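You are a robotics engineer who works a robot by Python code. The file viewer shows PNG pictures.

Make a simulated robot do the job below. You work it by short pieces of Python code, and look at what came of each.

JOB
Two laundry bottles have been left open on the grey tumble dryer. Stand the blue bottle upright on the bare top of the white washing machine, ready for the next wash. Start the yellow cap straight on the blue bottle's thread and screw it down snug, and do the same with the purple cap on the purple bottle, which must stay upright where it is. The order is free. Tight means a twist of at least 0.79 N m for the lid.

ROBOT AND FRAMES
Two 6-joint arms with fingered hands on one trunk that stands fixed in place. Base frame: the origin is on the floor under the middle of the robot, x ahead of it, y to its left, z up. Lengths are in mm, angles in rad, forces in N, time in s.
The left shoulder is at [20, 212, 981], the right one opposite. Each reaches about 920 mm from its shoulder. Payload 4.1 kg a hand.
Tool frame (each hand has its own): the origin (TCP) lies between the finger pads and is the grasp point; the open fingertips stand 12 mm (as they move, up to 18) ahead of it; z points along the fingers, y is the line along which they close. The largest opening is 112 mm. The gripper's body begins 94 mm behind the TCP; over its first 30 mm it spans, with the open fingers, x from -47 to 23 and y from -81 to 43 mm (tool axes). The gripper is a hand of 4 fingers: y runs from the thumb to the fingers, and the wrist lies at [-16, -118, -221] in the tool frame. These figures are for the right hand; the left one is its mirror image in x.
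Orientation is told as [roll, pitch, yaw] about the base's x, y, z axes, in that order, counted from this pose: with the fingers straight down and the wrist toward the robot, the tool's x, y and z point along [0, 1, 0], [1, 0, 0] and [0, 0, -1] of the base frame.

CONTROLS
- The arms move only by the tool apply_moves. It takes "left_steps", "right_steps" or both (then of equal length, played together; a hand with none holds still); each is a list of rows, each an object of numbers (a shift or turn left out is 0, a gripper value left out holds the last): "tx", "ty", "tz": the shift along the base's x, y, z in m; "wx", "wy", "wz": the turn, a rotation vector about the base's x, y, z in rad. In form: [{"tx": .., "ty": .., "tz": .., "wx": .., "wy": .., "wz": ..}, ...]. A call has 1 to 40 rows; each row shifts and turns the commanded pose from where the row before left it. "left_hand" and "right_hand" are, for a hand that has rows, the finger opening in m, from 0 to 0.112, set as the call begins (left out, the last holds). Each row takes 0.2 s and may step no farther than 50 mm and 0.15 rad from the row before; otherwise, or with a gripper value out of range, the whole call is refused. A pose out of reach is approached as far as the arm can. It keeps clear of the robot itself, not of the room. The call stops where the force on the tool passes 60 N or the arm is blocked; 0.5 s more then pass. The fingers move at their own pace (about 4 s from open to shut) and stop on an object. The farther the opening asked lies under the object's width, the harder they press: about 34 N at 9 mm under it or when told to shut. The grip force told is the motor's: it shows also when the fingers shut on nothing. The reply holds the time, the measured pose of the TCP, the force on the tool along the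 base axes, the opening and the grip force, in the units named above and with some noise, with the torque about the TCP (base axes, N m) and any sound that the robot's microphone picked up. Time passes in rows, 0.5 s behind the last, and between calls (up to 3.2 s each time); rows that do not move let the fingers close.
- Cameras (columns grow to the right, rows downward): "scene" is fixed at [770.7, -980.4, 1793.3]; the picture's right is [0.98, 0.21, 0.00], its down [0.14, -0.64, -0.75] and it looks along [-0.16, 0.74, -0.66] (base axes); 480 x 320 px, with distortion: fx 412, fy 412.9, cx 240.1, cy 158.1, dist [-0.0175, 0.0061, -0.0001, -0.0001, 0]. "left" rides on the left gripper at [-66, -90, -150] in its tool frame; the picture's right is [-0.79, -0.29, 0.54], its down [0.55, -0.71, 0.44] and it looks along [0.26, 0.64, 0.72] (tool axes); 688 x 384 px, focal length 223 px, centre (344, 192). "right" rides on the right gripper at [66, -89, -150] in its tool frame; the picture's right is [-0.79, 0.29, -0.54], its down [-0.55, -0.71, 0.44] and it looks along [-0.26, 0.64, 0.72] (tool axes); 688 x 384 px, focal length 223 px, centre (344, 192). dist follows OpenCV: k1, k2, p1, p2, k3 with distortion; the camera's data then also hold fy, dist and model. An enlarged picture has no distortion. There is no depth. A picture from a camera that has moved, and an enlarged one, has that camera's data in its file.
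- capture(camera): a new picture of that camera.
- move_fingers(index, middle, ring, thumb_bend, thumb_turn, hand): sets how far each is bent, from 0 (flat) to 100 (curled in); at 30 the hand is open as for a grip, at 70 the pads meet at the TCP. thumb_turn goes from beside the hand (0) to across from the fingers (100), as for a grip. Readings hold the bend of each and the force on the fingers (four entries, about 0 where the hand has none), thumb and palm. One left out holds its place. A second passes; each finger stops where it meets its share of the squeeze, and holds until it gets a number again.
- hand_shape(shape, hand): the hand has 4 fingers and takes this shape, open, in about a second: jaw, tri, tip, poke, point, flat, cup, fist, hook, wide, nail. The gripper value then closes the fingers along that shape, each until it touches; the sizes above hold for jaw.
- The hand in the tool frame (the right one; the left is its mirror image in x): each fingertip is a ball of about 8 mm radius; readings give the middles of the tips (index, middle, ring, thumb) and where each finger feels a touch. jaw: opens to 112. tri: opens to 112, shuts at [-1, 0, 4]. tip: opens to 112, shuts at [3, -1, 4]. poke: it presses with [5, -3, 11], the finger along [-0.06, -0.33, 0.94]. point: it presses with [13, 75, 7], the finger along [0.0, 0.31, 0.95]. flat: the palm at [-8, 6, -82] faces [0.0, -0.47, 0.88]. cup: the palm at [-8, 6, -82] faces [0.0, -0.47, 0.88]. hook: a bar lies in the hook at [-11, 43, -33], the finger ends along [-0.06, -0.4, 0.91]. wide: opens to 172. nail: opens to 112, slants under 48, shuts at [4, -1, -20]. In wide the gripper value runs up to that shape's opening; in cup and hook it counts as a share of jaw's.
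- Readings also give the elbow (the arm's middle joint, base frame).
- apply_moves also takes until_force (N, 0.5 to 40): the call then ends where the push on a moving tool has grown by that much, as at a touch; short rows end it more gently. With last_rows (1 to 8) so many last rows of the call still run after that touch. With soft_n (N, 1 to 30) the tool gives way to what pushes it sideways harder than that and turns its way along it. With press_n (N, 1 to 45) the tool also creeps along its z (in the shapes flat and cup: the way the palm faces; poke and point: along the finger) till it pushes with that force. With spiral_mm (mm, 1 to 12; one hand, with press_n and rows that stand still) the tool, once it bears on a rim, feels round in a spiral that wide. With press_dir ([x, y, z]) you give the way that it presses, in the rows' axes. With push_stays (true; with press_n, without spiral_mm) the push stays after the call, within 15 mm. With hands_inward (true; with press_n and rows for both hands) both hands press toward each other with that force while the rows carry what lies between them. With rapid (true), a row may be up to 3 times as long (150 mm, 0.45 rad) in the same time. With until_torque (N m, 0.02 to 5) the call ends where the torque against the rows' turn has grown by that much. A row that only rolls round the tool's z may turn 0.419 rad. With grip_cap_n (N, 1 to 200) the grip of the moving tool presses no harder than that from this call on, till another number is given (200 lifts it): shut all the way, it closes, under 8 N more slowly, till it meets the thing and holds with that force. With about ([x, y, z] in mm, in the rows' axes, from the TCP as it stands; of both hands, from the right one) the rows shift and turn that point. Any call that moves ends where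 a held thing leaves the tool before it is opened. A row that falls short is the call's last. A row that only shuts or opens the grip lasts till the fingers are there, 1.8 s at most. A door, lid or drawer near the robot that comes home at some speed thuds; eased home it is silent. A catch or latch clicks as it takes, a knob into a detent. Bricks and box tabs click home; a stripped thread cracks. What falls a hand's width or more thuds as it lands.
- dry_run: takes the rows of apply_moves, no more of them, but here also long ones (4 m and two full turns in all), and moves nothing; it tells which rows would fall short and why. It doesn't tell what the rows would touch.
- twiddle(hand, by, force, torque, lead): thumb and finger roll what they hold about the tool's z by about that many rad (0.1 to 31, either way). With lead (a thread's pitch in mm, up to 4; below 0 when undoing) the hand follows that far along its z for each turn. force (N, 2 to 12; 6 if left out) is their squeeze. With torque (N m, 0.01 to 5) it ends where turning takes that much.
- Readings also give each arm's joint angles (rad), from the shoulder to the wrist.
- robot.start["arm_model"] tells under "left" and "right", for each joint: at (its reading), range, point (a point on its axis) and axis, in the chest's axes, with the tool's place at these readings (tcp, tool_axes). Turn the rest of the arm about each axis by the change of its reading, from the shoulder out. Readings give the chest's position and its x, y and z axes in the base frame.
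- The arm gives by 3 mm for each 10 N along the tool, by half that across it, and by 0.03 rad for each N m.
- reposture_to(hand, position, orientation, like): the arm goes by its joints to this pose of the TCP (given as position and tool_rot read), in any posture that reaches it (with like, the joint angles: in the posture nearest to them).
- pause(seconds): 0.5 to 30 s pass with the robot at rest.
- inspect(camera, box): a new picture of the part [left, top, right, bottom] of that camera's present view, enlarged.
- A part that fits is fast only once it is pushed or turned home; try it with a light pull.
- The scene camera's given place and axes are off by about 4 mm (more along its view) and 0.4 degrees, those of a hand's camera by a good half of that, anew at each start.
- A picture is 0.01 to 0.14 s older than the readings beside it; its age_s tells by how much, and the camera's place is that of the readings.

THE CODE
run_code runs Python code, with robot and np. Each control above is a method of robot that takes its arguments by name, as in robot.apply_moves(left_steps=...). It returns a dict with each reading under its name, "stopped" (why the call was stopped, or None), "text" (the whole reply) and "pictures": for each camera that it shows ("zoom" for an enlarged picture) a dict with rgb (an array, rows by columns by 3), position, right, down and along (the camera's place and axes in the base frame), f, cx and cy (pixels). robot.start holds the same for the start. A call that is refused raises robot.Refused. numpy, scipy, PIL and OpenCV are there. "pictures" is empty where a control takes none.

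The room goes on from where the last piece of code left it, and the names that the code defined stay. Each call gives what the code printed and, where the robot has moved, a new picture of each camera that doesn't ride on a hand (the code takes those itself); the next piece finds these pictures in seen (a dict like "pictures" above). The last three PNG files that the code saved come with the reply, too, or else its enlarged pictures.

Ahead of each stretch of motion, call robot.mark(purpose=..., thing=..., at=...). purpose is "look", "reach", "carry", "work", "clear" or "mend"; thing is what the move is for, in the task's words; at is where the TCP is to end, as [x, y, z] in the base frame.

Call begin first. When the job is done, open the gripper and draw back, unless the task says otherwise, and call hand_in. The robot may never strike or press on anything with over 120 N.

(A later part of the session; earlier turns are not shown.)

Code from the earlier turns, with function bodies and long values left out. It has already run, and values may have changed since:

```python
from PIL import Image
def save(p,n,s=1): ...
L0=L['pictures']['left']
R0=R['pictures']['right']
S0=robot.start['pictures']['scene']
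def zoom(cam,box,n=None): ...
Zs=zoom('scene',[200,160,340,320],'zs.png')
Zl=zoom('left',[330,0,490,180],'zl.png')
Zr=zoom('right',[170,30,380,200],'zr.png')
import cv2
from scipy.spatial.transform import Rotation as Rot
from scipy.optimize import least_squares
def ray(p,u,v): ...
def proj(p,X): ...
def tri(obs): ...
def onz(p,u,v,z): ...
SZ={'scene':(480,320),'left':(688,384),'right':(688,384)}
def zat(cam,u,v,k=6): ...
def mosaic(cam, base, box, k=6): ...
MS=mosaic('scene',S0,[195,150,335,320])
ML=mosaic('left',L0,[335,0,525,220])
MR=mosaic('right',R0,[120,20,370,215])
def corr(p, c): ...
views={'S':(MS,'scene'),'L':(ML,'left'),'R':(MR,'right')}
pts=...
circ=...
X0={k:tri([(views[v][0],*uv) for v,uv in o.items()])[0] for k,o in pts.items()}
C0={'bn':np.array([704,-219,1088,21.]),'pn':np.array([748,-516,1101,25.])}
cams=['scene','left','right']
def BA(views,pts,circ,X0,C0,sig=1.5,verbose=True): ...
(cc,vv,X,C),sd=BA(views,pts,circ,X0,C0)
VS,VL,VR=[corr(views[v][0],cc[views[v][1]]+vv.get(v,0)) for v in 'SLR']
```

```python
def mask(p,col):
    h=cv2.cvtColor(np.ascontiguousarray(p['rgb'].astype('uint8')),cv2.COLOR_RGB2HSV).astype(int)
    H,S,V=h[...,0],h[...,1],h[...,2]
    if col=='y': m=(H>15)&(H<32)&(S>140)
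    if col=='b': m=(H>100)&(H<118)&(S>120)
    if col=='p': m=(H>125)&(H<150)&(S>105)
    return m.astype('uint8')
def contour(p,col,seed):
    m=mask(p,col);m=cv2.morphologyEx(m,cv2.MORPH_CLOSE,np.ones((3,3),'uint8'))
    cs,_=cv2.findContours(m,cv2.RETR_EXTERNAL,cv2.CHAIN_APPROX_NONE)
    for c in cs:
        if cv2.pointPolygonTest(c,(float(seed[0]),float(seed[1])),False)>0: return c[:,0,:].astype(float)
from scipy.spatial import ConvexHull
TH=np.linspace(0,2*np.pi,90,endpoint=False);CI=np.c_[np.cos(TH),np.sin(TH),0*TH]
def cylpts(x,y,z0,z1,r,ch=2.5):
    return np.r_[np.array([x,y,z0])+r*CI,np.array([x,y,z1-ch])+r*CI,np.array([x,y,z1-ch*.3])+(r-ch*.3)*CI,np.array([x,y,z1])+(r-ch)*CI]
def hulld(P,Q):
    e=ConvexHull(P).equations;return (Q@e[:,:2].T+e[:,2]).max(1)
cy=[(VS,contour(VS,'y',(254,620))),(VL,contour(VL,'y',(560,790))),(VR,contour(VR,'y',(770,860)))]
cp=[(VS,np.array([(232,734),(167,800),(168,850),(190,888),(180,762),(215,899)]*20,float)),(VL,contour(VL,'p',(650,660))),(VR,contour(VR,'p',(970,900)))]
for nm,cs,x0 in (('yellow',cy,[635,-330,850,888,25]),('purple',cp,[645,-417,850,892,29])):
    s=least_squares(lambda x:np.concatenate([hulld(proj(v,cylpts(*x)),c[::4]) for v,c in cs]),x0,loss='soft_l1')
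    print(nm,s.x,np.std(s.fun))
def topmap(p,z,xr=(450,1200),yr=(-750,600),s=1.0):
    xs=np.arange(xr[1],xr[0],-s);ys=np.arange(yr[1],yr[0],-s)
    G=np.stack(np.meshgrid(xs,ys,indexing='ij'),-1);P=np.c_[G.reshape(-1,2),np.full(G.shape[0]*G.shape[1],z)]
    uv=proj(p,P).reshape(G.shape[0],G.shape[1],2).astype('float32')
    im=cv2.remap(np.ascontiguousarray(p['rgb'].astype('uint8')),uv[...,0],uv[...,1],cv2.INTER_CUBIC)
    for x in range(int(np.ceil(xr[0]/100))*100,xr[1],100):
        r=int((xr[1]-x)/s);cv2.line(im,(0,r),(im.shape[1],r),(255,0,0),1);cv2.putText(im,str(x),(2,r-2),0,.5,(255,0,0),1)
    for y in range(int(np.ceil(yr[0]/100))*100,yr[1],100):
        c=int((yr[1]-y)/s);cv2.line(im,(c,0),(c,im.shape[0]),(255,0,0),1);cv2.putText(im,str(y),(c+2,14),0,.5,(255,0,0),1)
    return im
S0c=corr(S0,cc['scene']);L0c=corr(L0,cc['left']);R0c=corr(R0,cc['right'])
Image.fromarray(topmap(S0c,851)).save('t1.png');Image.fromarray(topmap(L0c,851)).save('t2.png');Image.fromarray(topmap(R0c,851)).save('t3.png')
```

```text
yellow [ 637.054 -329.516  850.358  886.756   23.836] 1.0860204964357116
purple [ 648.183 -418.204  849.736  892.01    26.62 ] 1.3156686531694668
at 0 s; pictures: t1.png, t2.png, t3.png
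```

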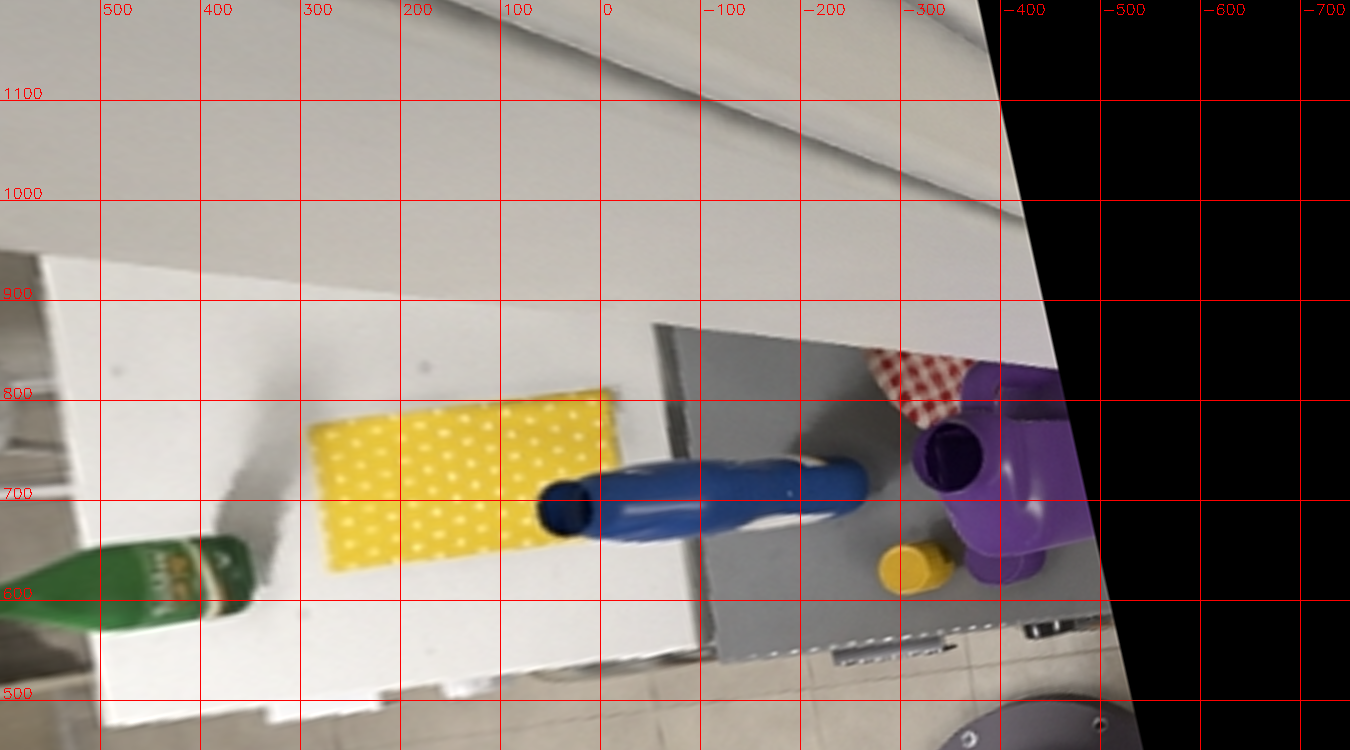

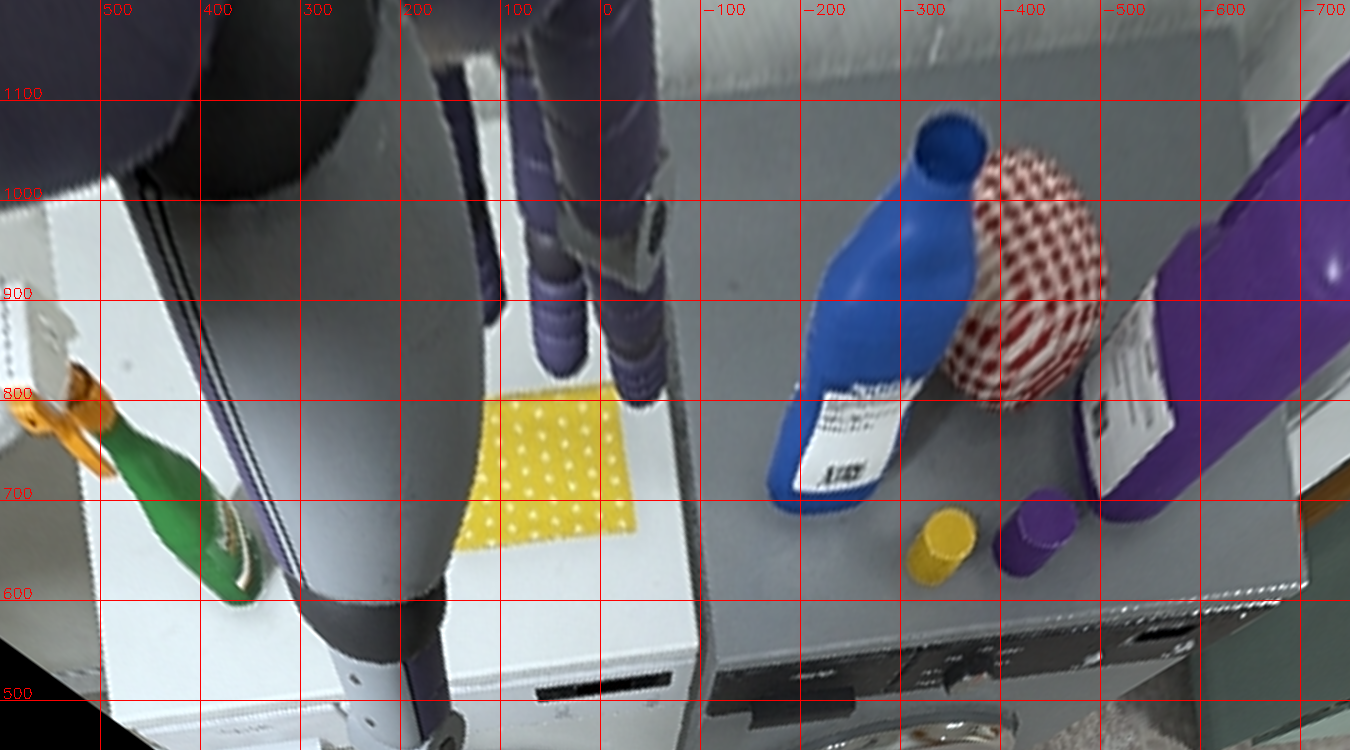

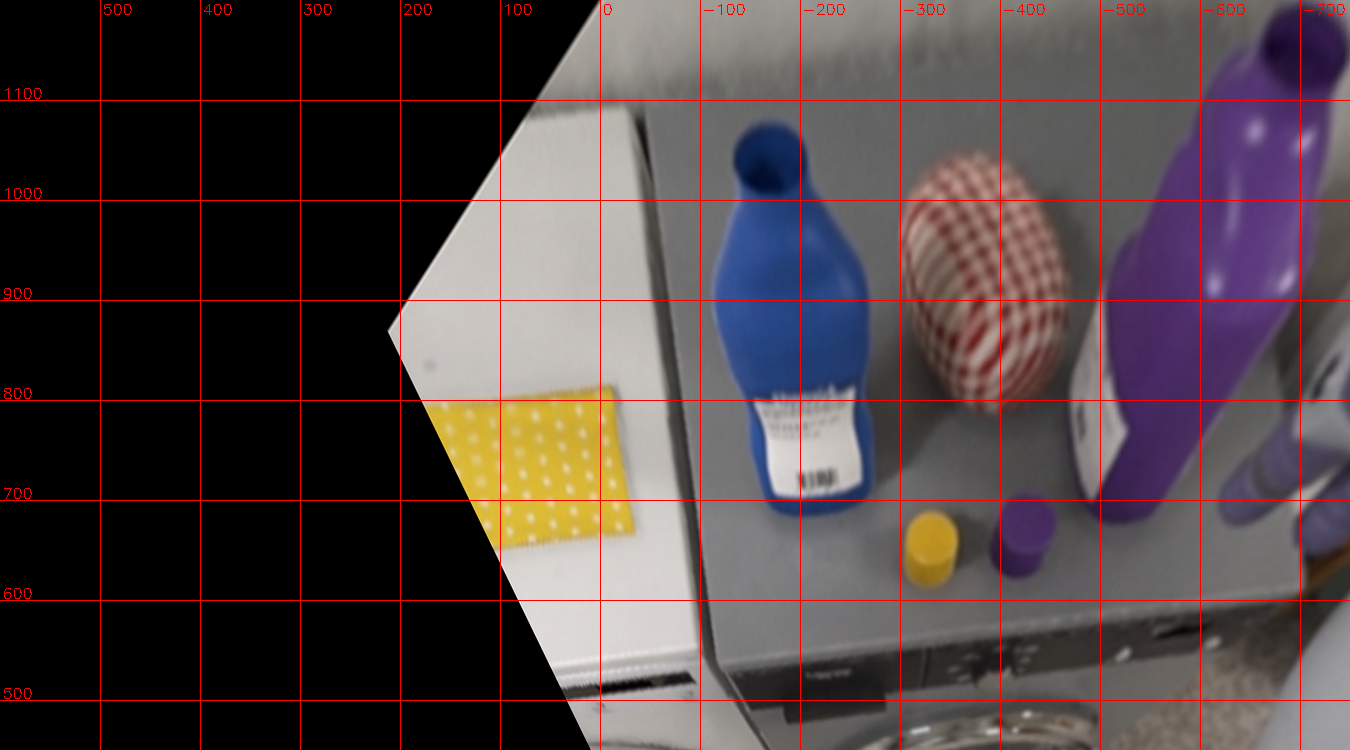

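```python
AM=robot.start['arm_model'];CH=np.array([0,0,981.3])
R00=np.array([[0,1,0],[1,0,0],[0,0,-1.]]).T
def rpy2R(r): return Rot.from_euler('xyz',r).as_matrix()@R00
def R2rpy(R): return Rot.from_matrix(R@R00.T).as_euler('xyz')
def rv(a,t):
    K=np.array([[0,-a[2],a[1]],[a[2],0,-a[0]],[-a[1],a[0],0]]);return np.eye(3)+np.sin(t)*K+(1-np.cos(t))*K@K
MD={h:dict(at=np.array(AM[h]['at']),rg=np.array(AM[h]['range']),pt=np.array(AM[h]['point']),ax=np.array([np.array(a)/max(np.linalg.norm(a),1e-9) for a in AM[h]['axis']]),tcp=np.array(AM[h]['tcp']),R=np.array(AM[h]['tool_axes']).T) for h in AM}
ID=[0,1,3,4,5,6]
def fk(h,q,full=False):
    m=MD[h];R=np.eye(3);t=CH.copy();P=[];A=[]
    for i in range(7):
        P.append(R@m['pt'][i]+t);A.append(R@m['ax'][i])
        if i==2: continue
        Ri=rv(m['ax'][i],q[i]-m['at'][i]);t=R@(m['pt'][i]-Ri@m['pt'][i])+t;R=R@Ri
    p=R@m['tcp']+t;Rt=R@m['R']
    return (p,Rt,np.array(P),np.array(A)) if full else (p,Rt)
def ik(h,p,R,q0,it=80):
    q=np.array(q0,float);m=MD[h]
    for _ in range(it):
        pc,Rc,P,A=fk(h,q,True)
        e=np.r_[(p-pc)/300,Rot.from_matrix(R@Rc.T).as_rotvec()]
        if np.linalg.norm(e)<3e-4: break
        J=np.array([np.r_[np.cross(A[i],pc-P[i])/300,A[i]] for i in ID]).T
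        d=J.T@np.linalg.solve(J@J.T+(1e-4+0.02*np.linalg.norm(e))*np.eye(6),e)
        d*=min(1,0.3/np.abs(d).max())
        q[ID]+=d;q=np.clip(q,m['rg'][:,0],m['rg'][:,1])
    return q,np.linalg.norm(e[:3])*300,np.linalg.norm(e[3:])
for h in ('left','right'):
    p,R,P,A=fk(h,robot.start[h+'_joint angles'],True)
    print(p,R2rpy(R));print(P);print('pts in tool',(P[4:]-p)@R,'axis7 in tool',A[6]@R)
BN=C['bn'][:3].copy();PN=C['pn'][:3].copy();YC=np.array([637.05,-329.5,886.8]);PC=np.array([648.2,-418.2,892.])
def sweep(h,p,yaws,roll=0,pitch=0):
    q=np.array(robot.start[h+'_joint angles']);out={}
    i0=np.argmin(np.abs(yaws+0.3))
    for seq in (yaws[i0:],yaws[:i0][::-1]):
        qq=q.copy()
        for y in seq:
            qq,ep,er=ik(h,p,rpy2R([roll,pitch,y]),qq);out[y]=(qq.copy(),ep,er)
            if y==yaws[i0]: q=qq.copy()
    for y in yaws: print('%.1f'%y,out[y][0][ID].round(2),'%.1f %.3f'%out[y][1:],fk(h,out[y][0],True)[2][3].round())
for nm,p in (('blue',BN+[0,0,15]),('purple',PN+[0,0,18]),('ycap',YC-[0,0,12]),('pcap',PC-[0,0,12])):
    print(nm);sweep('right',p,np.arange(-2.4,2.0,0.3))
```

```text
[ 320.808    5.894 1288.803] [-0.    -0.001 -0.369]
[[  20.     156.6    829.9  ]
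 [  20.     211.9    981.3  ]
 [  27.081  234.512 1090.399]
 [  57.814  254.233 1351.005]
 [  92.858  192.405 1416.808]
 [ 216.254   64.013 1509.92 ]
 [ 255.567   48.846 1454.147]]
pts in tool [[  91.629 -279.731 -128.398]
 [  16.429 -118.183 -221.279]
 [  16.483  -76.122 -165.45 ]] axis7 in tool [ 0.    -0.602 -0.799]
[ 328.239 -374.358 1257.153] [ 0.    -0.    -0.368]
[[  20.    -156.6    829.9  ]
 [  20.    -211.9    981.3  ]
 [  -6.103 -260.919 1078.163]
 [ -35.642 -364.096 1318.4  ]
 [  34.648 -351.17  1383.826]
 [ 211.819 -347.334 1478.487]
 [ 251.144 -362.447 1422.608]]
pts in tool [[ -83.855 -282.242 -126.85 ]
 [ -16.538 -118.245 -221.4  ]
 [ -16.528  -76.143 -165.5  ]] axis7 in tool [-0.     0.602  0.799]
blue
-2.4 [-0.36  0.99  0.58 -0.73  1.92  2.6 ] 99.7 0.390 [ 330. -161. 1183.]
-2.1 [-0.37  1.01  0.58 -0.84  1.92  2.31] 98.9 0.254 [ 332. -154. 1180.]
-1.8 [-0.38  1.01  0.58 -0.92  1.88  2.03] 95.0 0.125 [ 331. -151. 1180.]
-1.5 [-0.38  1.01  0.58 -0.97  1.75  1.76] 71.0 0.086 [ 329. -152. 1183.]
-1.2 [-0.38  0.99  0.58 -0.97  1.61  1.49] 48.0 0.051 [ 327. -158. 1188.]
-0.9 [-0.36  0.96  0.58 -0.93  1.47  1.21] 27.7 0.026 [ 324. -167. 1194.]
-0.6 [-0.34  0.92  0.58 -0.83  1.33  0.91] 11.9 0.011 [ 320. -180. 1202.]
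-0.3 [-0.3   0.93  0.48 -0.67  1.26  0.54] 2.5 0.003 [ 325. -189. 1197.]
-0.0 [-0.26  0.93  0.38 -0.45  1.26  0.15] 5.2 0.006 [ 329. -201. 1191.]
0.3 [-0.21  1.04  0.06 -0.23  1.45 -0.24] 15.6 0.011 [ 352. -198. 1153.]
0.6 [-0.17  1.02  0.06 -0.04  1.51 -0.54] 32.6 0.032 [ 352. -216. 1154.]
0.9 [-0.13  1.01  0.06  0.11  1.6  -0.81] 52.8 0.070 [ 352. -229. 1152.]
1.2 [-0.1   1.01  0.06  0.21  1.7  -1.07] 74.3 0.118 [ 353. -236. 1149.]
1.5 [-0.1   1.02  0.06  0.26  1.82 -1.31] 96.4 0.169 [ 354. -238. 1147.]
1.8 [-0.11  1.03  0.06  0.27  1.94 -1.56] 118.3 0.216 [ 356. -234. 1145.]
purple
-2.4 [ 0.    1.07  0.21 -0.99  1.9   2.06] 170.8 0.311 [ 364. -263. 1120.]
-2.1 [-0.    1.07  0.21 -1.05  1.77  1.79] 145.7 0.269 [ 364. -262. 1119.]
-1.8 [ 0.    1.06  0.21 -1.06  1.64  1.53] 122.0 0.225 [ 363. -264. 1122.]
-1.5 [ 0.01  1.04  0.21 -1.02  1.51  1.27] 101.3 0.183 [ 360. -269. 1127.]
-1.2 [ 0.03  1.02  0.21 -0.93  1.38  0.99] 85.1 0.148 [ 356. -277. 1133.]
-0.9 [ 0.05  0.98  0.21 -0.78  1.28  0.69] 74.8 0.126 [ 350. -288. 1141.]
-0.6 [ 0.08  0.99  0.11 -0.61  1.23  0.34] 66.0 0.128 [ 351. -297. 1134.]
-0.3 [ 0.12  0.96  0.11 -0.39  1.23  0.  ] 73.0 0.123 [ 343. -313. 1141.]
-0.0 [ 0.17  0.93  0.11 -0.18  1.26 -0.32] 84.6 0.142 [ 335. -329. 1145.]
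0.3 [ 0.21  0.91  0.11 -0.01  1.32 -0.62] 99.6 0.183 [ 329. -342. 1147.]
0.6 [ 0.24  0.9   0.11  0.12  1.41 -0.9 ] 116.9 0.240 [ 325. -352. 1147.]
0.9 [ 0.26  0.89  0.11  0.21  1.51 -1.16] 136.0 0.303 [ 322. -357. 1147.]
1.2 [ 0.26  0.89  0.11  0.26  1.63 -1.41] 156.8 0.363 [ 322. -358. 1146.]
1.5 [ 0.25  0.9   0.11  0.25  1.75 -1.67] 178.7 0.412 [ 324. -354. 1146.]
1.8 [ 0.22  0.91  0.11  0.18  1.88 -1.95] 200.0 0.445 [ 329. -345. 1145.]
ycap
-2.4 [-0.1   1.23  0.54 -0.71  1.9   2.52] 23.3 0.072 [ 381. -211. 1079.]
-2.1 [-0.11  1.24  0.54 -0.84  1.83  2.25] 4.4 0.003 [ 382. -203. 1077.]
-1.8 [-0.12  1.04  1.01 -0.93  1.53  2.21] 0.0 0.000 [ 356. -227. 1145.]
-1.5 [-0.12  0.9   1.32 -1.06  1.28  2.13] 0.0 0.000 [ 331. -248. 1185.]
-1.2 [-0.09  0.79  1.54 -1.21  1.06  2.03] 0.0 0.000 [ 309. -269. 1212.]
-0.9 [-0.03  0.7   1.69 -1.38  0.84  1.91] 0.0 0.000 [ 288. -293. 1229.]
-0.6 [ 0.04  0.64  1.78 -1.53  0.61  1.75] 0.0 0.000 [ 271. -315. 1238.]
-0.3 [ 0.11  0.6   1.81 -1.58  0.39  1.51] 0.0 0.000 [ 260. -334. 1241.]
-0.0 [ 0.12  0.6   1.75 -1.17  0.22  0.85] 0.0 0.000 [ 259. -338. 1240.]
0.3 [ 0.11  0.66  1.45 -0.11  0.41 -0.44] 0.0 0.000 [ 274. -332. 1228.]
0.6 [ 0.16  0.73  1.21  0.19  0.7  -0.97] 0.0 0.000 [ 291. -340. 1205.]
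0.9 [ 0.19  0.83  0.95  0.28  1.02 -1.27] 0.0 0.000 [ 314. -342. 1172.]
1.2 [ 0.2   1.    0.57  0.3   1.41 -1.47] 0.0 0.000 [ 346. -332. 1119.]
1.5 [ 0.19  1.24  0.03  0.3   1.85 -1.62] 19.5 0.017 [ 377. -307. 1038.]
1.8 [ 0.17  1.26  0.03  0.26  1.98 -1.86] 41.4 0.050 [ 380. -297. 1036.]
pcap
-2.4 [ 0.03  1.34  0.2  -0.82  1.99  2.26] 49.0 0.044 [ 390. -238. 1026.]
-2.1 [ 0.01  1.34  0.2  -0.92  1.87  1.99] 21.9 0.015 [ 391. -233. 1025.]
-1.8 [ 0.01  1.08  0.8  -0.97  1.53  2.01] 0.0 0.000 [ 365. -264. 1116.]
-1.5 [ 0.02  0.9   1.18 -1.08  1.24  1.95] 0.0 0.000 [ 335. -288. 1169.]
-1.2 [ 0.06  0.79  1.41 -1.21  1.    1.85] 0.0 0.000 [ 309. -309. 1198.]
-0.9 [ 0.11  0.7   1.56 -1.33  0.76  1.7 ] 0.0 0.000 [ 287. -329. 1215.]
-0.6 [ 0.17  0.65  1.63 -1.38  0.53  1.47] 0.0 0.000 [ 271. -347. 1224.]
-0.3 [ 0.21  0.63  1.61 -1.18  0.34  1.  ] 0.0 0.000 [ 264. -357. 1225.]
-0.0 [ 0.21  0.67  1.4  -0.38  0.39 -0.02] 0.0 0.000 [ 273. -355. 1217.]
0.3 [ 0.26  0.73  1.13  0.07  0.65 -0.71] 0.0 0.000 [ 287. -364. 1194.]
0.6 [ 0.3   0.84  0.85  0.23  0.98 -1.07] 0.0 0.000 [ 308. -370. 1159.]
0.9 [ 0.32  1.09  0.26  0.28  1.47 -1.27] 0.0 0.000 [ 350. -361. 1075.]
1.2 [ 0.32  1.07  0.33  0.3   1.58 -1.53] 29.2 0.031 [ 346. -363. 1084.]
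1.5 [ 0.3   1.08  0.33  0.27  1.7  -1.77] 52.2 0.071 [ 349. -358. 1082.]
1.8 [ 0.27  1.09  0.33  0.21  1.82 -2.02] 71.5 0.109 [ 354. -347. 1081.]
at 0 s; pictures: none, as the robot has not moved
```

```python
from scipy.interpolate import PchipInterpolator
from scipy.ndimage import distance_transform_edt, map_coordinates, binary_fill_holes
def sup(a,b,n,N=48):
    t=np.linspace(0,2*np.pi,N,endpoint=False);c,s=np.cos(t),np.sin(t)
    r=(np.abs(c)**n+np.abs(s)**n)**(-1/n)
    return np.c_[a*r*c,b*r*s,0*t]
def Rz(a): return rv(np.array([0,0,1.]),a)
ZK=np.array([850,858,890,925,955,985,1015,1040,1060,1076,1086.])
def bluemodel(x,cen=None):
    yaw,n=x[:2];a=PchipInterpolator(ZK,np.r_[x[2:12],21.9]);b=PchipInterpolator(ZK,np.r_[x[12:22],21.9])
    cen=BN if cen is None else cen
    return [sup(a(z),b(z),np.interp(z,[1020,1076],[n,2]))@Rz(yaw).T+[cen[0],cen[1],z] for z in np.linspace(850,1086,40)]
def sild(v,rings,Q):
    P=[proj(v,r) for r in rings]
    return np.min([hulld(np.r_[P[i],P[i+1]],Q) for i in range(len(P)-1)],0)
cb=[(VS,contour(VS,'b',(470,380))),(VL,contour(VL,'b',(200,760))),(VR,contour(VR,'b',(560,400)))]
c=cb[0][1];cb[0]=(VS,c[(c[:,1]<355)|(c[:,1]>545)])
x0=np.r_[0.15,3,[48,53,53,52,46,52,54,48,32,23],[24,29,29,29,27,29,29,28,25,22]]
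s=least_squares(lambda x:np.r_[np.concatenate([sild(v,bluemodel(x),c[::10]) for v,c in cb]),(x-x0)[2:]*0.3],x0,loss='soft_l1',max_nfev=25,diff_step=1e-3)
BX=s.x;print(BX[:2]);print(np.c_[ZK[:-1],BX[2:12],BX[12:22]],np.std(s.fun))
# purple: body
ZP=np.array([850,858,900,1000,1035,1055,1075,1092,1101.8])
def purmodel(x):
    yaw,n,dx=x[:3];a=PchipInterpolator(ZP,np.r_[x[3:11],25.9]);b=PchipInterpolator(ZP,np.r_[x[11:19],25.9])
    return [(sup(a(z),b(z),np.interp(z,[1040,1092],[n,2]))+[np.interp(z,[1040,1092],[dx,0]),0,0])@Rz(yaw).T+[PN[0],PN[1],z] for z in np.linspace(850,1101.8,44)]
c1=contour(VS,'p',(400,960));c1=c1[((c1[:,0]>275)&(c1[:,0]<540)&(c1[:,1]<760))]
c1=np.r_[c1,np.repeat([[228,850],[227,920],[229,1000],[235,795]],20,0)]
c2=contour(VL,'p',(600,350));c2=c2[~((c2[:,0]<480)&(c2[:,1]>170)&(c2[:,1]<410))]
c3=contour(VR,'p',(1280,760));c3=c3[~((c3[:,0]<1350)&(c3[:,1]<740))]
c2=c2[~((c2[:,0]>425)&(c2[:,0]<680)&(c2[:,1]>440)&(c2[:,1]<572))];c3=c3[~((c3[:,0]>1081)&(c3[:,0]<1175)&(c3[:,1]<897))]
cpb=[(VS,c1),(VL,c2),(VR,c3)]
x0=np.r_[0.1,4,0,[76,81,81,81,80,70,45,28],[37,42,42,42,42,38,32,27]]
s=least_squares(lambda x:np.r_[np.concatenate([sild(v,purmodel(x),c[::8]) for v,c in cpb]),(x-x0)[2:]*0.3],x0+1e-3,loss='soft_l1',max_nfev=25)
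PX=s.x;print(PX[:3]);print(np.c_[ZP[:-1],PX[3:11],PX[11:19]],np.std(s.fun))
for v,n in ((VL,'a.png'),(VR,'b.png'),(VS,'c.png')):
    im=v['rgb'].copy()
    for r in bluemodel(BX)[::3]+purmodel(PX)[::3]: cv2.polylines(im,[proj(v,r).round().astype('int32')],True,(0,255,0),1)
    Image.fromarray(im).save(n)
```

```text
code8:6: RuntimeWarning: divide by zero encountered in power
  r=(np.abs(c)**n+np.abs(s)**n)**(-1/n)
code8:7: RuntimeWarning: invalid value encountered in multiply
  return np.c_[a*r*c,b*r*s,0*t]
code8:13: RuntimeWarning: invalid value encountered in matmul
  return [sup(a(z),b(z),np.interp(z,[1020,1076],[n,2]))@Rz(yaw).T+[cen[0],cen[1],z] for z in np.linspace(850,1086,40)]
Traceback (most recent call last):
  File "code8", line 20, in <module>
    s=least_squares(lambda x:np.r_[np.concatenate([sild(v,bluemodel(x),c[::10]) for v,c in cb]),(x-x0)[2:]*0.3],x0,loss='soft_l1',max_nfev=25,diff_step=1e-3)
  File "code8", line 20, in <lambda>
    s=least_squares(lambda x:np.r_[np.concatenate([sild(v,bluemodel(x),c[::10]) for v,c in cb]),(x-x0)[2:]*0.3],x0,loss='soft_l1',max_nfev=25,diff_step=1e-3)
                                                   ~~~~^^^^^^^^^^^^^^^^^^^^^^^^
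  File "code8", line 16, in sild
    return np.min([hulld(np.r_[P[i],P[i+1]],Q) for i in range(len(P)-1)],0)
                   ~~~~~^^^^^^^^^^^^^^^^^^^^^^
  File "code6", line 19, in hulld
    e=ConvexHull(P).equations;return (Q@e[:,:2].T+e[:,2]).max(1)
      ~~~~~~~~~~^^^
ValueError: Points cannot contain NaN
at 0 s; pictures: none, as the robot has not moved
```

```python
x0=np.r_[0.15,3,[48,53,53,52,46,52,54,48,32,23],[24,29,29,29,27,29,29,28,25,22]]
cb=[(v,c[np.abs(sild(v,bluemodel(x0),c))<25]) for v,c in cb]
w=np.r_[0.3,1,[12]*20]
s=least_squares(lambda x:np.r_[np.concatenate([sild(v,bluemodel(x),c[::10]) for v,c in cb]),(x-x0)[2:]*0.3],x0,loss='soft_l1',max_nfev=25,bounds=(x0-w,x0+w),x_scale=w)
BX=s.x;print(BX[:2]);print(np.c_[ZK[:-1],BX[2:12],BX[12:22]],np.std(s.fun))
ZP=np.array([850,858,900,1000,1035,1055,1075,1092,1101.8])
def purmodel(x):
    yaw,n,dx=x[:3];a=PchipInterpolator(ZP,np.r_[x[3:11],25.9]);b=PchipInterpolator(ZP,np.r_[x[11:19],25.9])
    return [(sup(a(z),b(z),np.interp(z,[1040,1092],[n,2]))+[np.interp(z,[1040,1092],[dx,0]),0,0])@Rz(yaw).T+[PN[0],PN[1],z] for z in np.linspace(850,1101.8,44)]
c1=contour(VS,'p',(400,960));c1=c1[((c1[:,0]>275)&(c1[:,0]<540)&(c1[:,1]<760))]
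c1=np.r_[c1,np.repeat([[228,850],[227,920],[229,1000],[235,795]],20,0)]
c2=contour(VL,'p',(600,350));c2=c2[~((c2[:,0]<480)&(c2[:,1]>170)&(c2[:,1]<410))]
c3=contour(VR,'p',(1280,760));c3=c3[~((c3[:,0]<1350)&(c3[:,1]<740))]
c2=c2[~((c2[:,0]>425)&(c2[:,0]<680)&(c2[:,1]>440)&(c2[:,1]<572))];c3=c3[~((c3[:,0]>1081)&(c3[:,0]<1175)&(c3[:,1]<897))]
cpb=[(VS,c1),(VL,c2),(VR,c3)]
x0=np.r_[0.1,4,0,[76,81,81,81,80,70,45,28],[37,42,42,42,42,38,32,27]]
cpb=[(v,c[np.abs(sild(v,purmodel(x0),c))<40]) for v,c in cpb]
w=np.r_[0.3,1.9,15,[15]*16]
s=least_squares(lambda x:np.r_[np.concatenate([sild(v,purmodel(x),c[::8]) for v,c in cpb]),(x-x0)[2:]*0.3],x0+1e-3,loss='soft_l1',max_nfev=25,bounds=(x0-w,x0+w),x_scale=w)
PX=s.x;print(PX[:3]);print(np.c_[ZP[:-1],PX[3:11],PX[11:19]],np.std(s.fun))
for v,n in ((VL,'a.png'),(VR,'b.png'),(VS,'c.png')):
    im=v['rgb'].copy()
    for r in bluemodel(BX)[::3]+purmodel(PX)[::3]: cv2.polylines(im,[proj(v,r).round().astype('int32')],True,(0,255,0),1)
    Image.fromarray(im).save(n)
```

```text
[0.361 2.424]
[[ 850.      36.      35.286]
 [ 858.      41.006   21.077]
 [ 890.      52.431   40.839]
 [ 925.      57.584   35.989]
 [ 955.      53.363   34.893]
 [ 985.      44.945   18.881]
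 [1015.      59.645   34.716]
 [1040.      36.003   38.053]
 [1060.      24.204   26.256]
 [1076.      19.182   19.794]] 6.265156388474765
[0.122 2.875 0.24 ]
[[ 850.      75.263   40.095]
 [ 858.      81.653   44.981]
 [ 900.      81.691   45.288]
 [1000.      81.543   43.35 ]
 [1035.      81.907   46.091]
 [1055.      68.854   37.231]
 [1075.      42.884   32.419]
 [1092.      24.467   22.294]] 1.253655390818708
at 0 s; pictures: a.png, b.png, c.png
```

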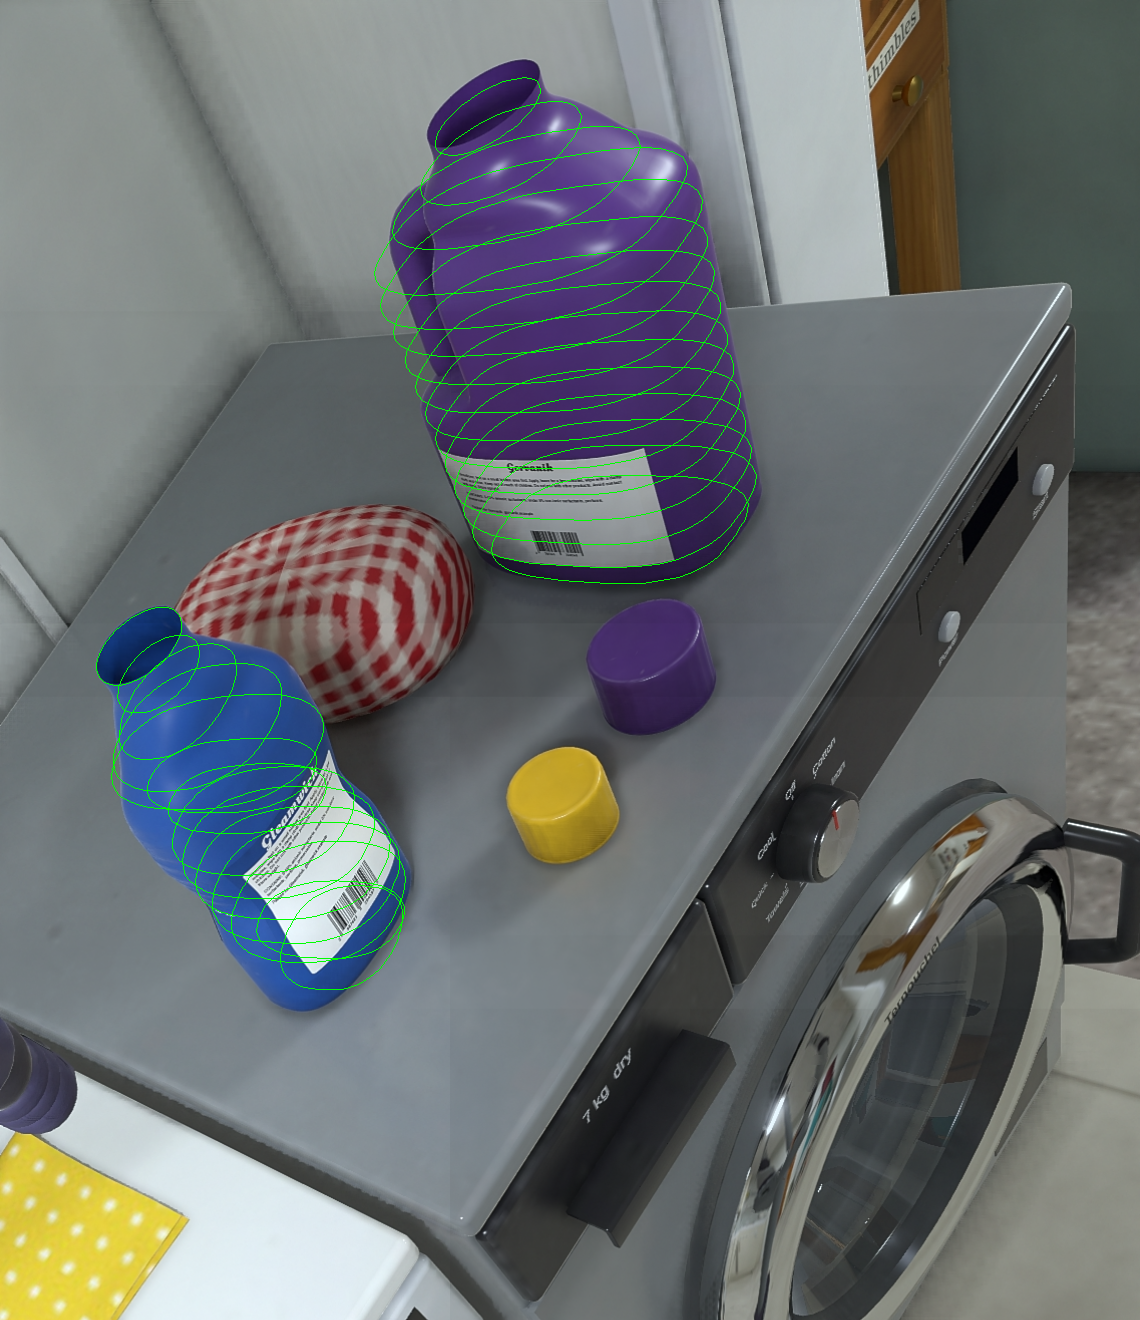

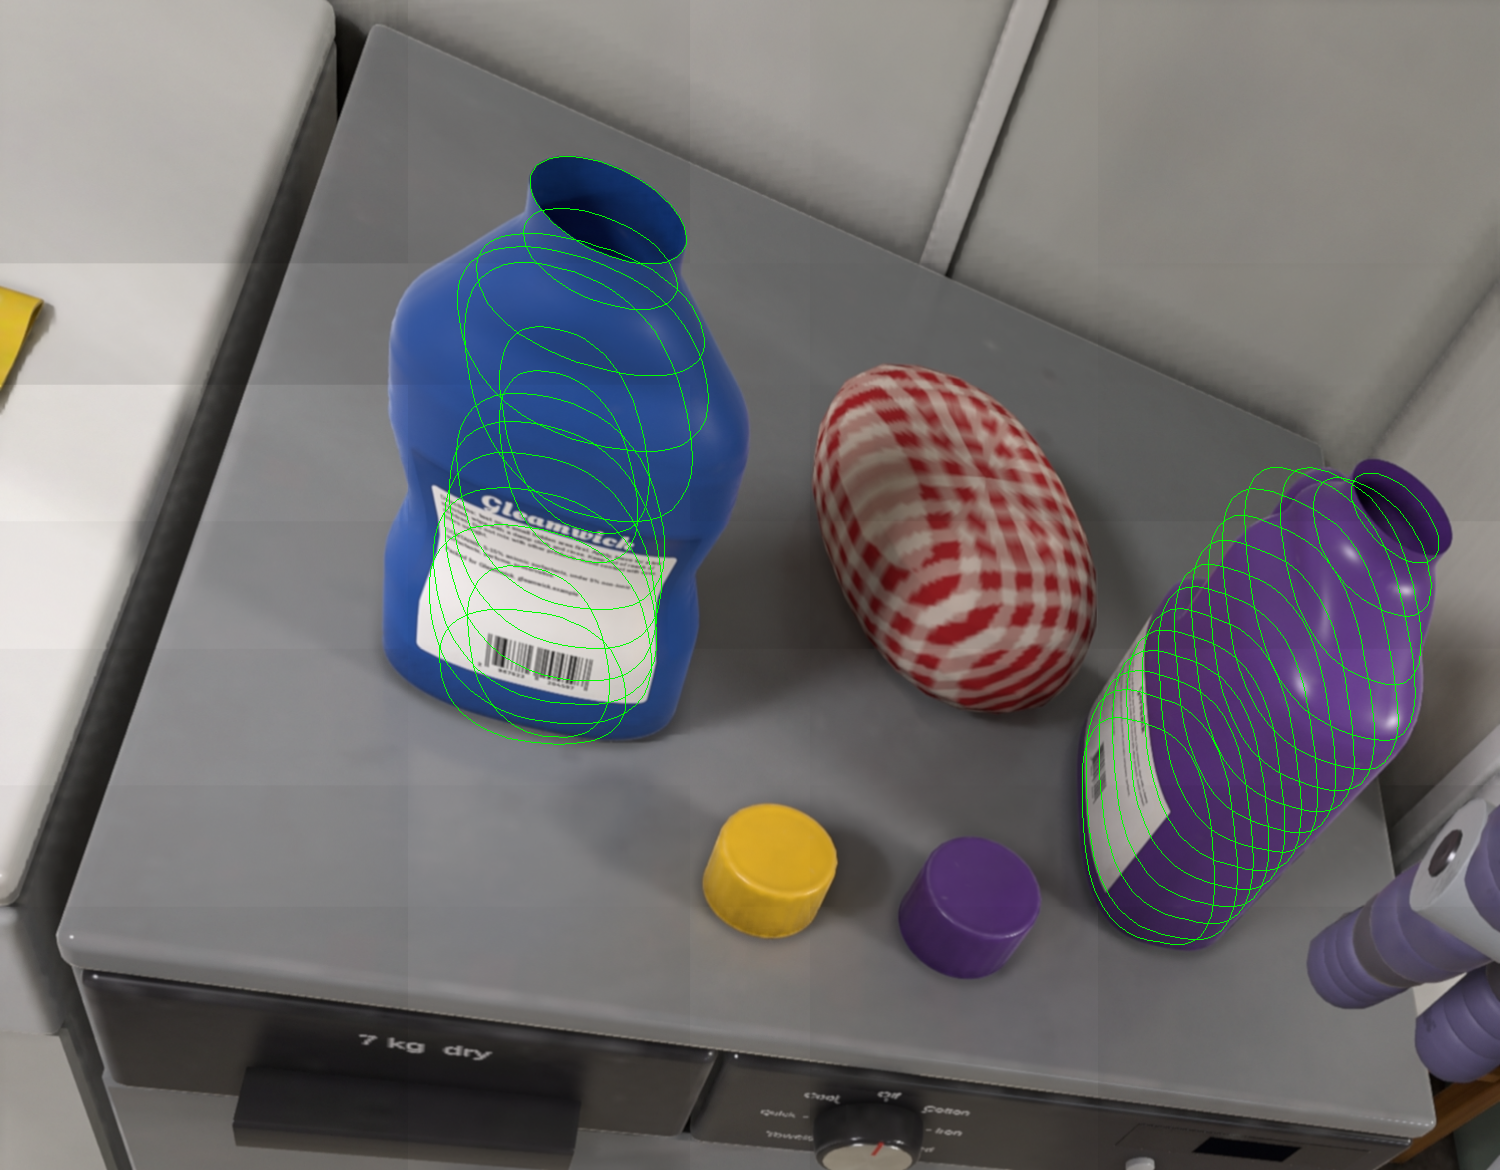

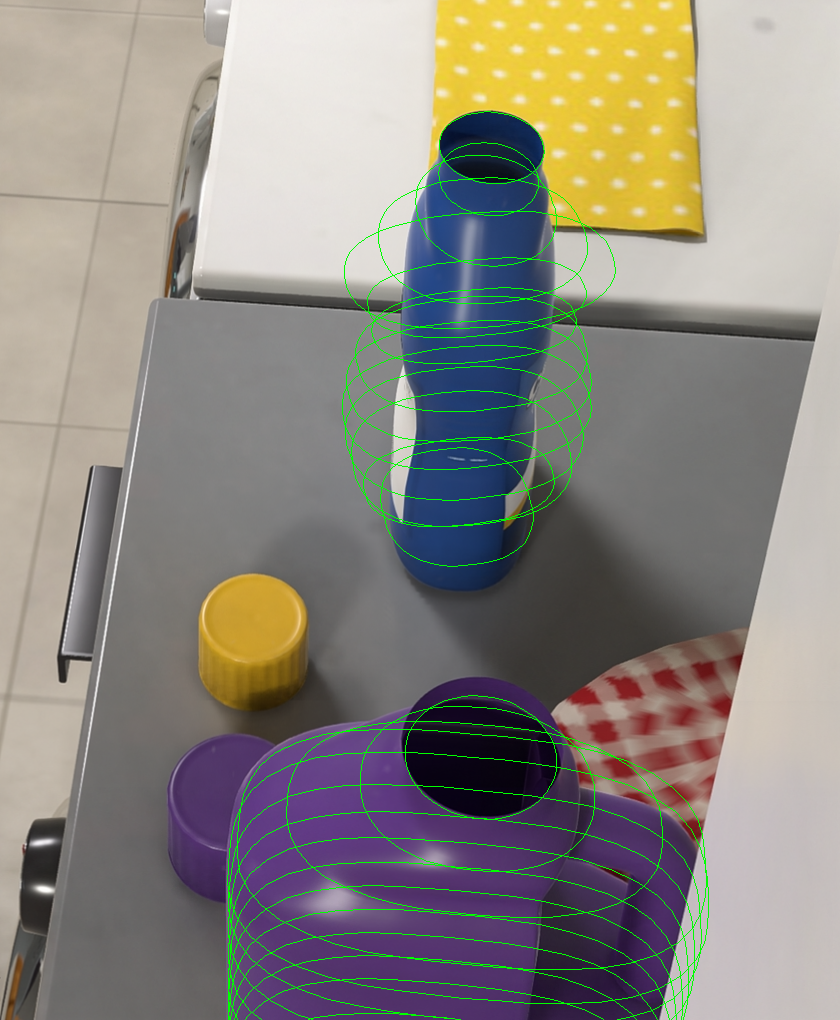

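```python
cb=[(VS,contour(VS,'b',(470,380))),(VL,contour(VL,'b',(200,760))),(VR,contour(VR,'b',(560,400)))]
c=cb[0][1];cb[0]=(VS,np.r_[c[(c[:,1]<355)|(c[:,1]>545)],np.repeat([[391,440],[390,500],[536,440],[530,520]],20,0)])
x0=np.r_[0.13+np.pi/2,3,[48,53,53,52,46,52,54,48,32,23],[24,29,29,29,27,29,29,28,25,22]]
cb=[(v,c[np.abs(sild(v,bluemodel(x0),c))<25]) for v,c in cb]
w=np.r_[0.3,1,[12]*20]
s=least_squares(lambda x:np.r_[np.concatenate([sild(v,bluemodel(x),c[::10]) for v,c in cb]),(x-x0)[2:]*0.3],x0,loss='soft_l1',max_nfev=25,bounds=(x0-w,x0+w),x_scale=w)
BX=s.x;print(BX[0]-np.pi/2,BX[1]);print(np.c_[ZK[:-1],BX[2:12],BX[12:22]],np.std(s.fun))
for p in ([596,10,1105],[590,60,1105]):
    print(p);sweep('right',np.array(p,float),np.arange(-1.5,2.0,0.2))
def RL(yaw,tilt=0):
    R=np.array([[0,0,-1.],[1,0,0],[0,-1,0]]).T
    return Rz(yaw)@rv(np.array([1.,0,0]),tilt)@R
q=np.array(robot.start['left_joint angles'])
for tilt in (0,0.3):
  for p in ([700,-120,990],[713,-219,990],[650,-100,1010],[596,10,990],[585,100,990]):
    q,ep,er=ik('left',np.array(p,float),RL(0.125,tilt),q);print(tilt,p,q[ID],ep,er,fk('left',q,True)[2][[3,5]].round().tolist())
print(RL(0,0.3))
```

```text
0.12510902604512997 2.7013364537056814
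[[ 850.      49.058   27.751]
 [ 858.      54.227   32.059]
 [ 890.      55.388   29.41 ]
 [ 925.      51.564   31.733]
 [ 955.      48.637   22.497]
 [ 985.      54.378   29.195]
 [1015.      53.997   23.976]
 [1040.      41.867   24.002]
 [1060.      26.625   22.085]
 [1076.      19.94    17.769]] 4.644448590623995
[596, 10, 1105]
-1.5 [-0.74  1.11  0.54 -0.84  1.94  2.05] 32.5 0.181 [ 277.  -36. 1189.]
-1.3 [-0.75  1.1   0.54 -0.87  1.92  1.87] 31.8 0.073 [ 275.  -36. 1191.]
-1.1 [-0.75  1.09  0.54 -0.9   1.86  1.69] 23.9 0.016 [ 273.  -37. 1194.]
-0.9 [-0.75  1.12  0.43 -0.92  1.8   1.45] 3.8 0.003 [ 277.  -31. 1184.]
-0.7 [-0.75  0.93  0.83 -0.9   1.55  1.45] 0.0 0.000 [ 254.  -75. 1239.]
-0.5 [-0.74  0.82  1.02 -0.89  1.37  1.35] 0.0 0.000 [ 240. -103. 1263.]
-0.3 [-0.72  0.74  1.14 -0.86  1.21  1.2 ] 0.0 0.000 [ 230. -125. 1278.]
-0.1 [-0.69  0.69  1.21 -0.81  1.08  1.01] 0.0 0.000 [ 224. -143. 1287.]
0.1 [-0.66  0.66  1.23 -0.71  0.97  0.78] 0.0 0.000 [ 222. -157. 1291.]
0.3 [-0.63  0.65  1.2  -0.57  0.92  0.49] 0.0 0.000 [ 224. -165. 1291.]
0.5 [-0.6   0.66  1.13 -0.39  0.92  0.17] 0.0 0.000 [ 231. -169. 1287.]
0.7 [-0.57  0.69  1.01 -0.2   1.   -0.15] 0.0 0.000 [ 243. -169. 1278.]
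0.9 [-0.53  0.75  0.84 -0.05  1.13 -0.43] 0.0 0.000 [ 261. -164. 1263.]
1.1 [-0.5   0.85  0.6   0.07  1.34 -0.66] 0.0 0.000 [ 286. -151. 1237.]
1.3 [-0.47  1.05  0.14  0.17  1.68 -0.82] 10.0 0.006 [ 323. -120. 1180.]
1.5 [-0.45  1.07  0.08  0.24  1.79 -0.98] 25.8 0.026 [ 330. -120. 1170.]
1.7 [-0.44  1.08  0.08  0.29  1.87 -1.14] 41.1 0.054 [ 332. -122. 1167.]
1.9 [-0.44  1.09  0.08  0.33  1.94 -1.3 ] 55.9 0.085 [ 334. -122. 1164.]
[590, 60, 1105]
-1.5 [-0.81  1.14  0.54 -0.81  1.93  2.12] 44.6 0.216 [ 265.  -16. 1185.]
-1.3 [-0.81  1.13  0.54 -0.85  1.92  1.94] 44.8 0.108 [ 263.  -15. 1186.]
-1.1 [-0.81  1.12  0.54 -0.87  1.88  1.76] 40.6 0.032 [ 261.  -16. 1189.]
-0.9 [-0.81  1.11  0.54 -0.89  1.78  1.57] 23.3 0.016 [ 260.  -19. 1193.]
-0.7 [-0.81  1.14  0.44 -0.89  1.71  1.35] 4.1 0.004 [ 264.  -15. 1185.]
-0.5 [-0.8   0.95  0.81 -0.87  1.47  1.33] 0.0 0.000 [ 246.  -57. 1236.]
-0.3 [-0.78  0.85  0.98 -0.84  1.29  1.21] 0.0 0.000 [ 235.  -85. 1259.]
-0.1 [-0.76  0.78  1.08 -0.8   1.15  1.04] 0.0 0.000 [ 229. -106. 1273.]
0.1 [-0.74  0.74  1.13 -0.72  1.03  0.82] 0.0 0.000 [ 227. -122. 1280.]
0.3 [-0.71  0.72  1.12 -0.59  0.96  0.56] 0.0 0.000 [ 228. -133. 1282.]
0.5 [-0.68  0.73  1.06 -0.42  0.95  0.25] 0.0 0.000 [ 234. -138. 1279.]
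0.7 [-0.64  0.75  0.94 -0.24  1.01 -0.06] 0.0 0.000 [ 246. -138. 1270.]
0.9 [-0.61  0.81  0.78 -0.08  1.14 -0.35] 0.0 0.000 [ 263. -133. 1255.]
1.1 [-0.57  0.92  0.51  0.05  1.35 -0.58] 0.0 0.000 [ 288. -117. 1225.]
1.3 [-0.54  1.12  0.03  0.15  1.69 -0.75] 12.0 0.007 [ 321.  -85. 1164.]
1.5 [-0.52  1.12  0.03  0.23  1.76 -0.92] 28.2 0.027 [ 324.  -91. 1162.]
1.7 [-0.51  1.13  0.03  0.28  1.84 -1.08] 43.9 0.053 [ 327.  -93. 1159.]
1.9 [-0.51  1.14  0.03  0.32  1.92 -1.24] 59.1 0.083 [ 329.  -94. 1156.]
0 [700, -120, 990] [-0.309  1.048  1.56  -0.604 -0.859  1.624] 0.0032754153771429487 6.259515492404093e-06 [[345.0, 168.0, 1162.0], [555.0, 85.0, 974.0]]
0 [713, -219, 990] [-0.461  1.21   1.272 -0.47  -0.707  1.612] 0.0009165477714215176 2.66691263789436e-06 [[343.0, 94.0, 1128.0], [568.0, -14.0, 974.0]]
0 [650, -100, 1010] [-0.321  0.903  1.812 -0.544 -0.945  1.544] 4.196363037466255e-05 9.896198930307688e-08 [[319.0, 188.0, 1205.0], [505.0, 105.0, 994.0]]
0 [596, 10, 990] [-0.096  0.757  2.129 -0.733 -1.127  1.497] 0.0026919200003123 7.848801359987579e-06 [[301.0, 271.0, 1221.0], [451.0, 215.0, 974.0]]
0 [585, 100, 990] [ 0.13   0.677  2.167 -0.983 -1.147  1.575] 0.00012290984441802832 8.991810570462372e-08 [[279.0, 335.0, 1221.0], [440.0, 305.0, 974.0]]
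0.3 [700, -120, 990] [-0.354  0.948  1.539 -0.629 -0.505  1.523] 0.019315536476307862 7.36398489679316e-05 [[323.0, 171.0, 1196.0], [556.0, 80.0, 1040.0]]
0.3 [713, -219, 990] [-0.501  1.121  1.239 -0.485 -0.348  1.486] 0.0013715072227363278 6.083606489506337e-06 [[328.0, 98.0, 1160.0], [569.0, -19.0, 1040.0]]
0.3 [650, -100, 1010] [-0.374  0.796  1.772 -0.523 -0.568  1.418] 9.102125532507378e-05 3.21173614360182e-07 [[291.0, 192.0, 1238.0], [506.0, 100.0, 1060.0]]
0.3 [596, 10, 990] [-0.162  0.624  2.105 -0.697 -0.756  1.402] 0.006067401450855878 1.3848813792446276e-05 [[264.0, 271.0, 1259.0], [452.0, 210.0, 1040.0]]
0.3 [585, 100, 990] [ 0.067  0.542  2.155 -0.994 -0.806  1.526] 0.0002786749683119259 9.420948297758106e-08 [[243.0, 329.0, 1258.0], [441.0, 300.0, 1040.0]]
[[ 0.     1.     0.   ]
 [ 0.296  0.    -0.955]
 [-0.955  0.    -0.296]]
at 0 s; pictures: none, as the robot has not moved
```

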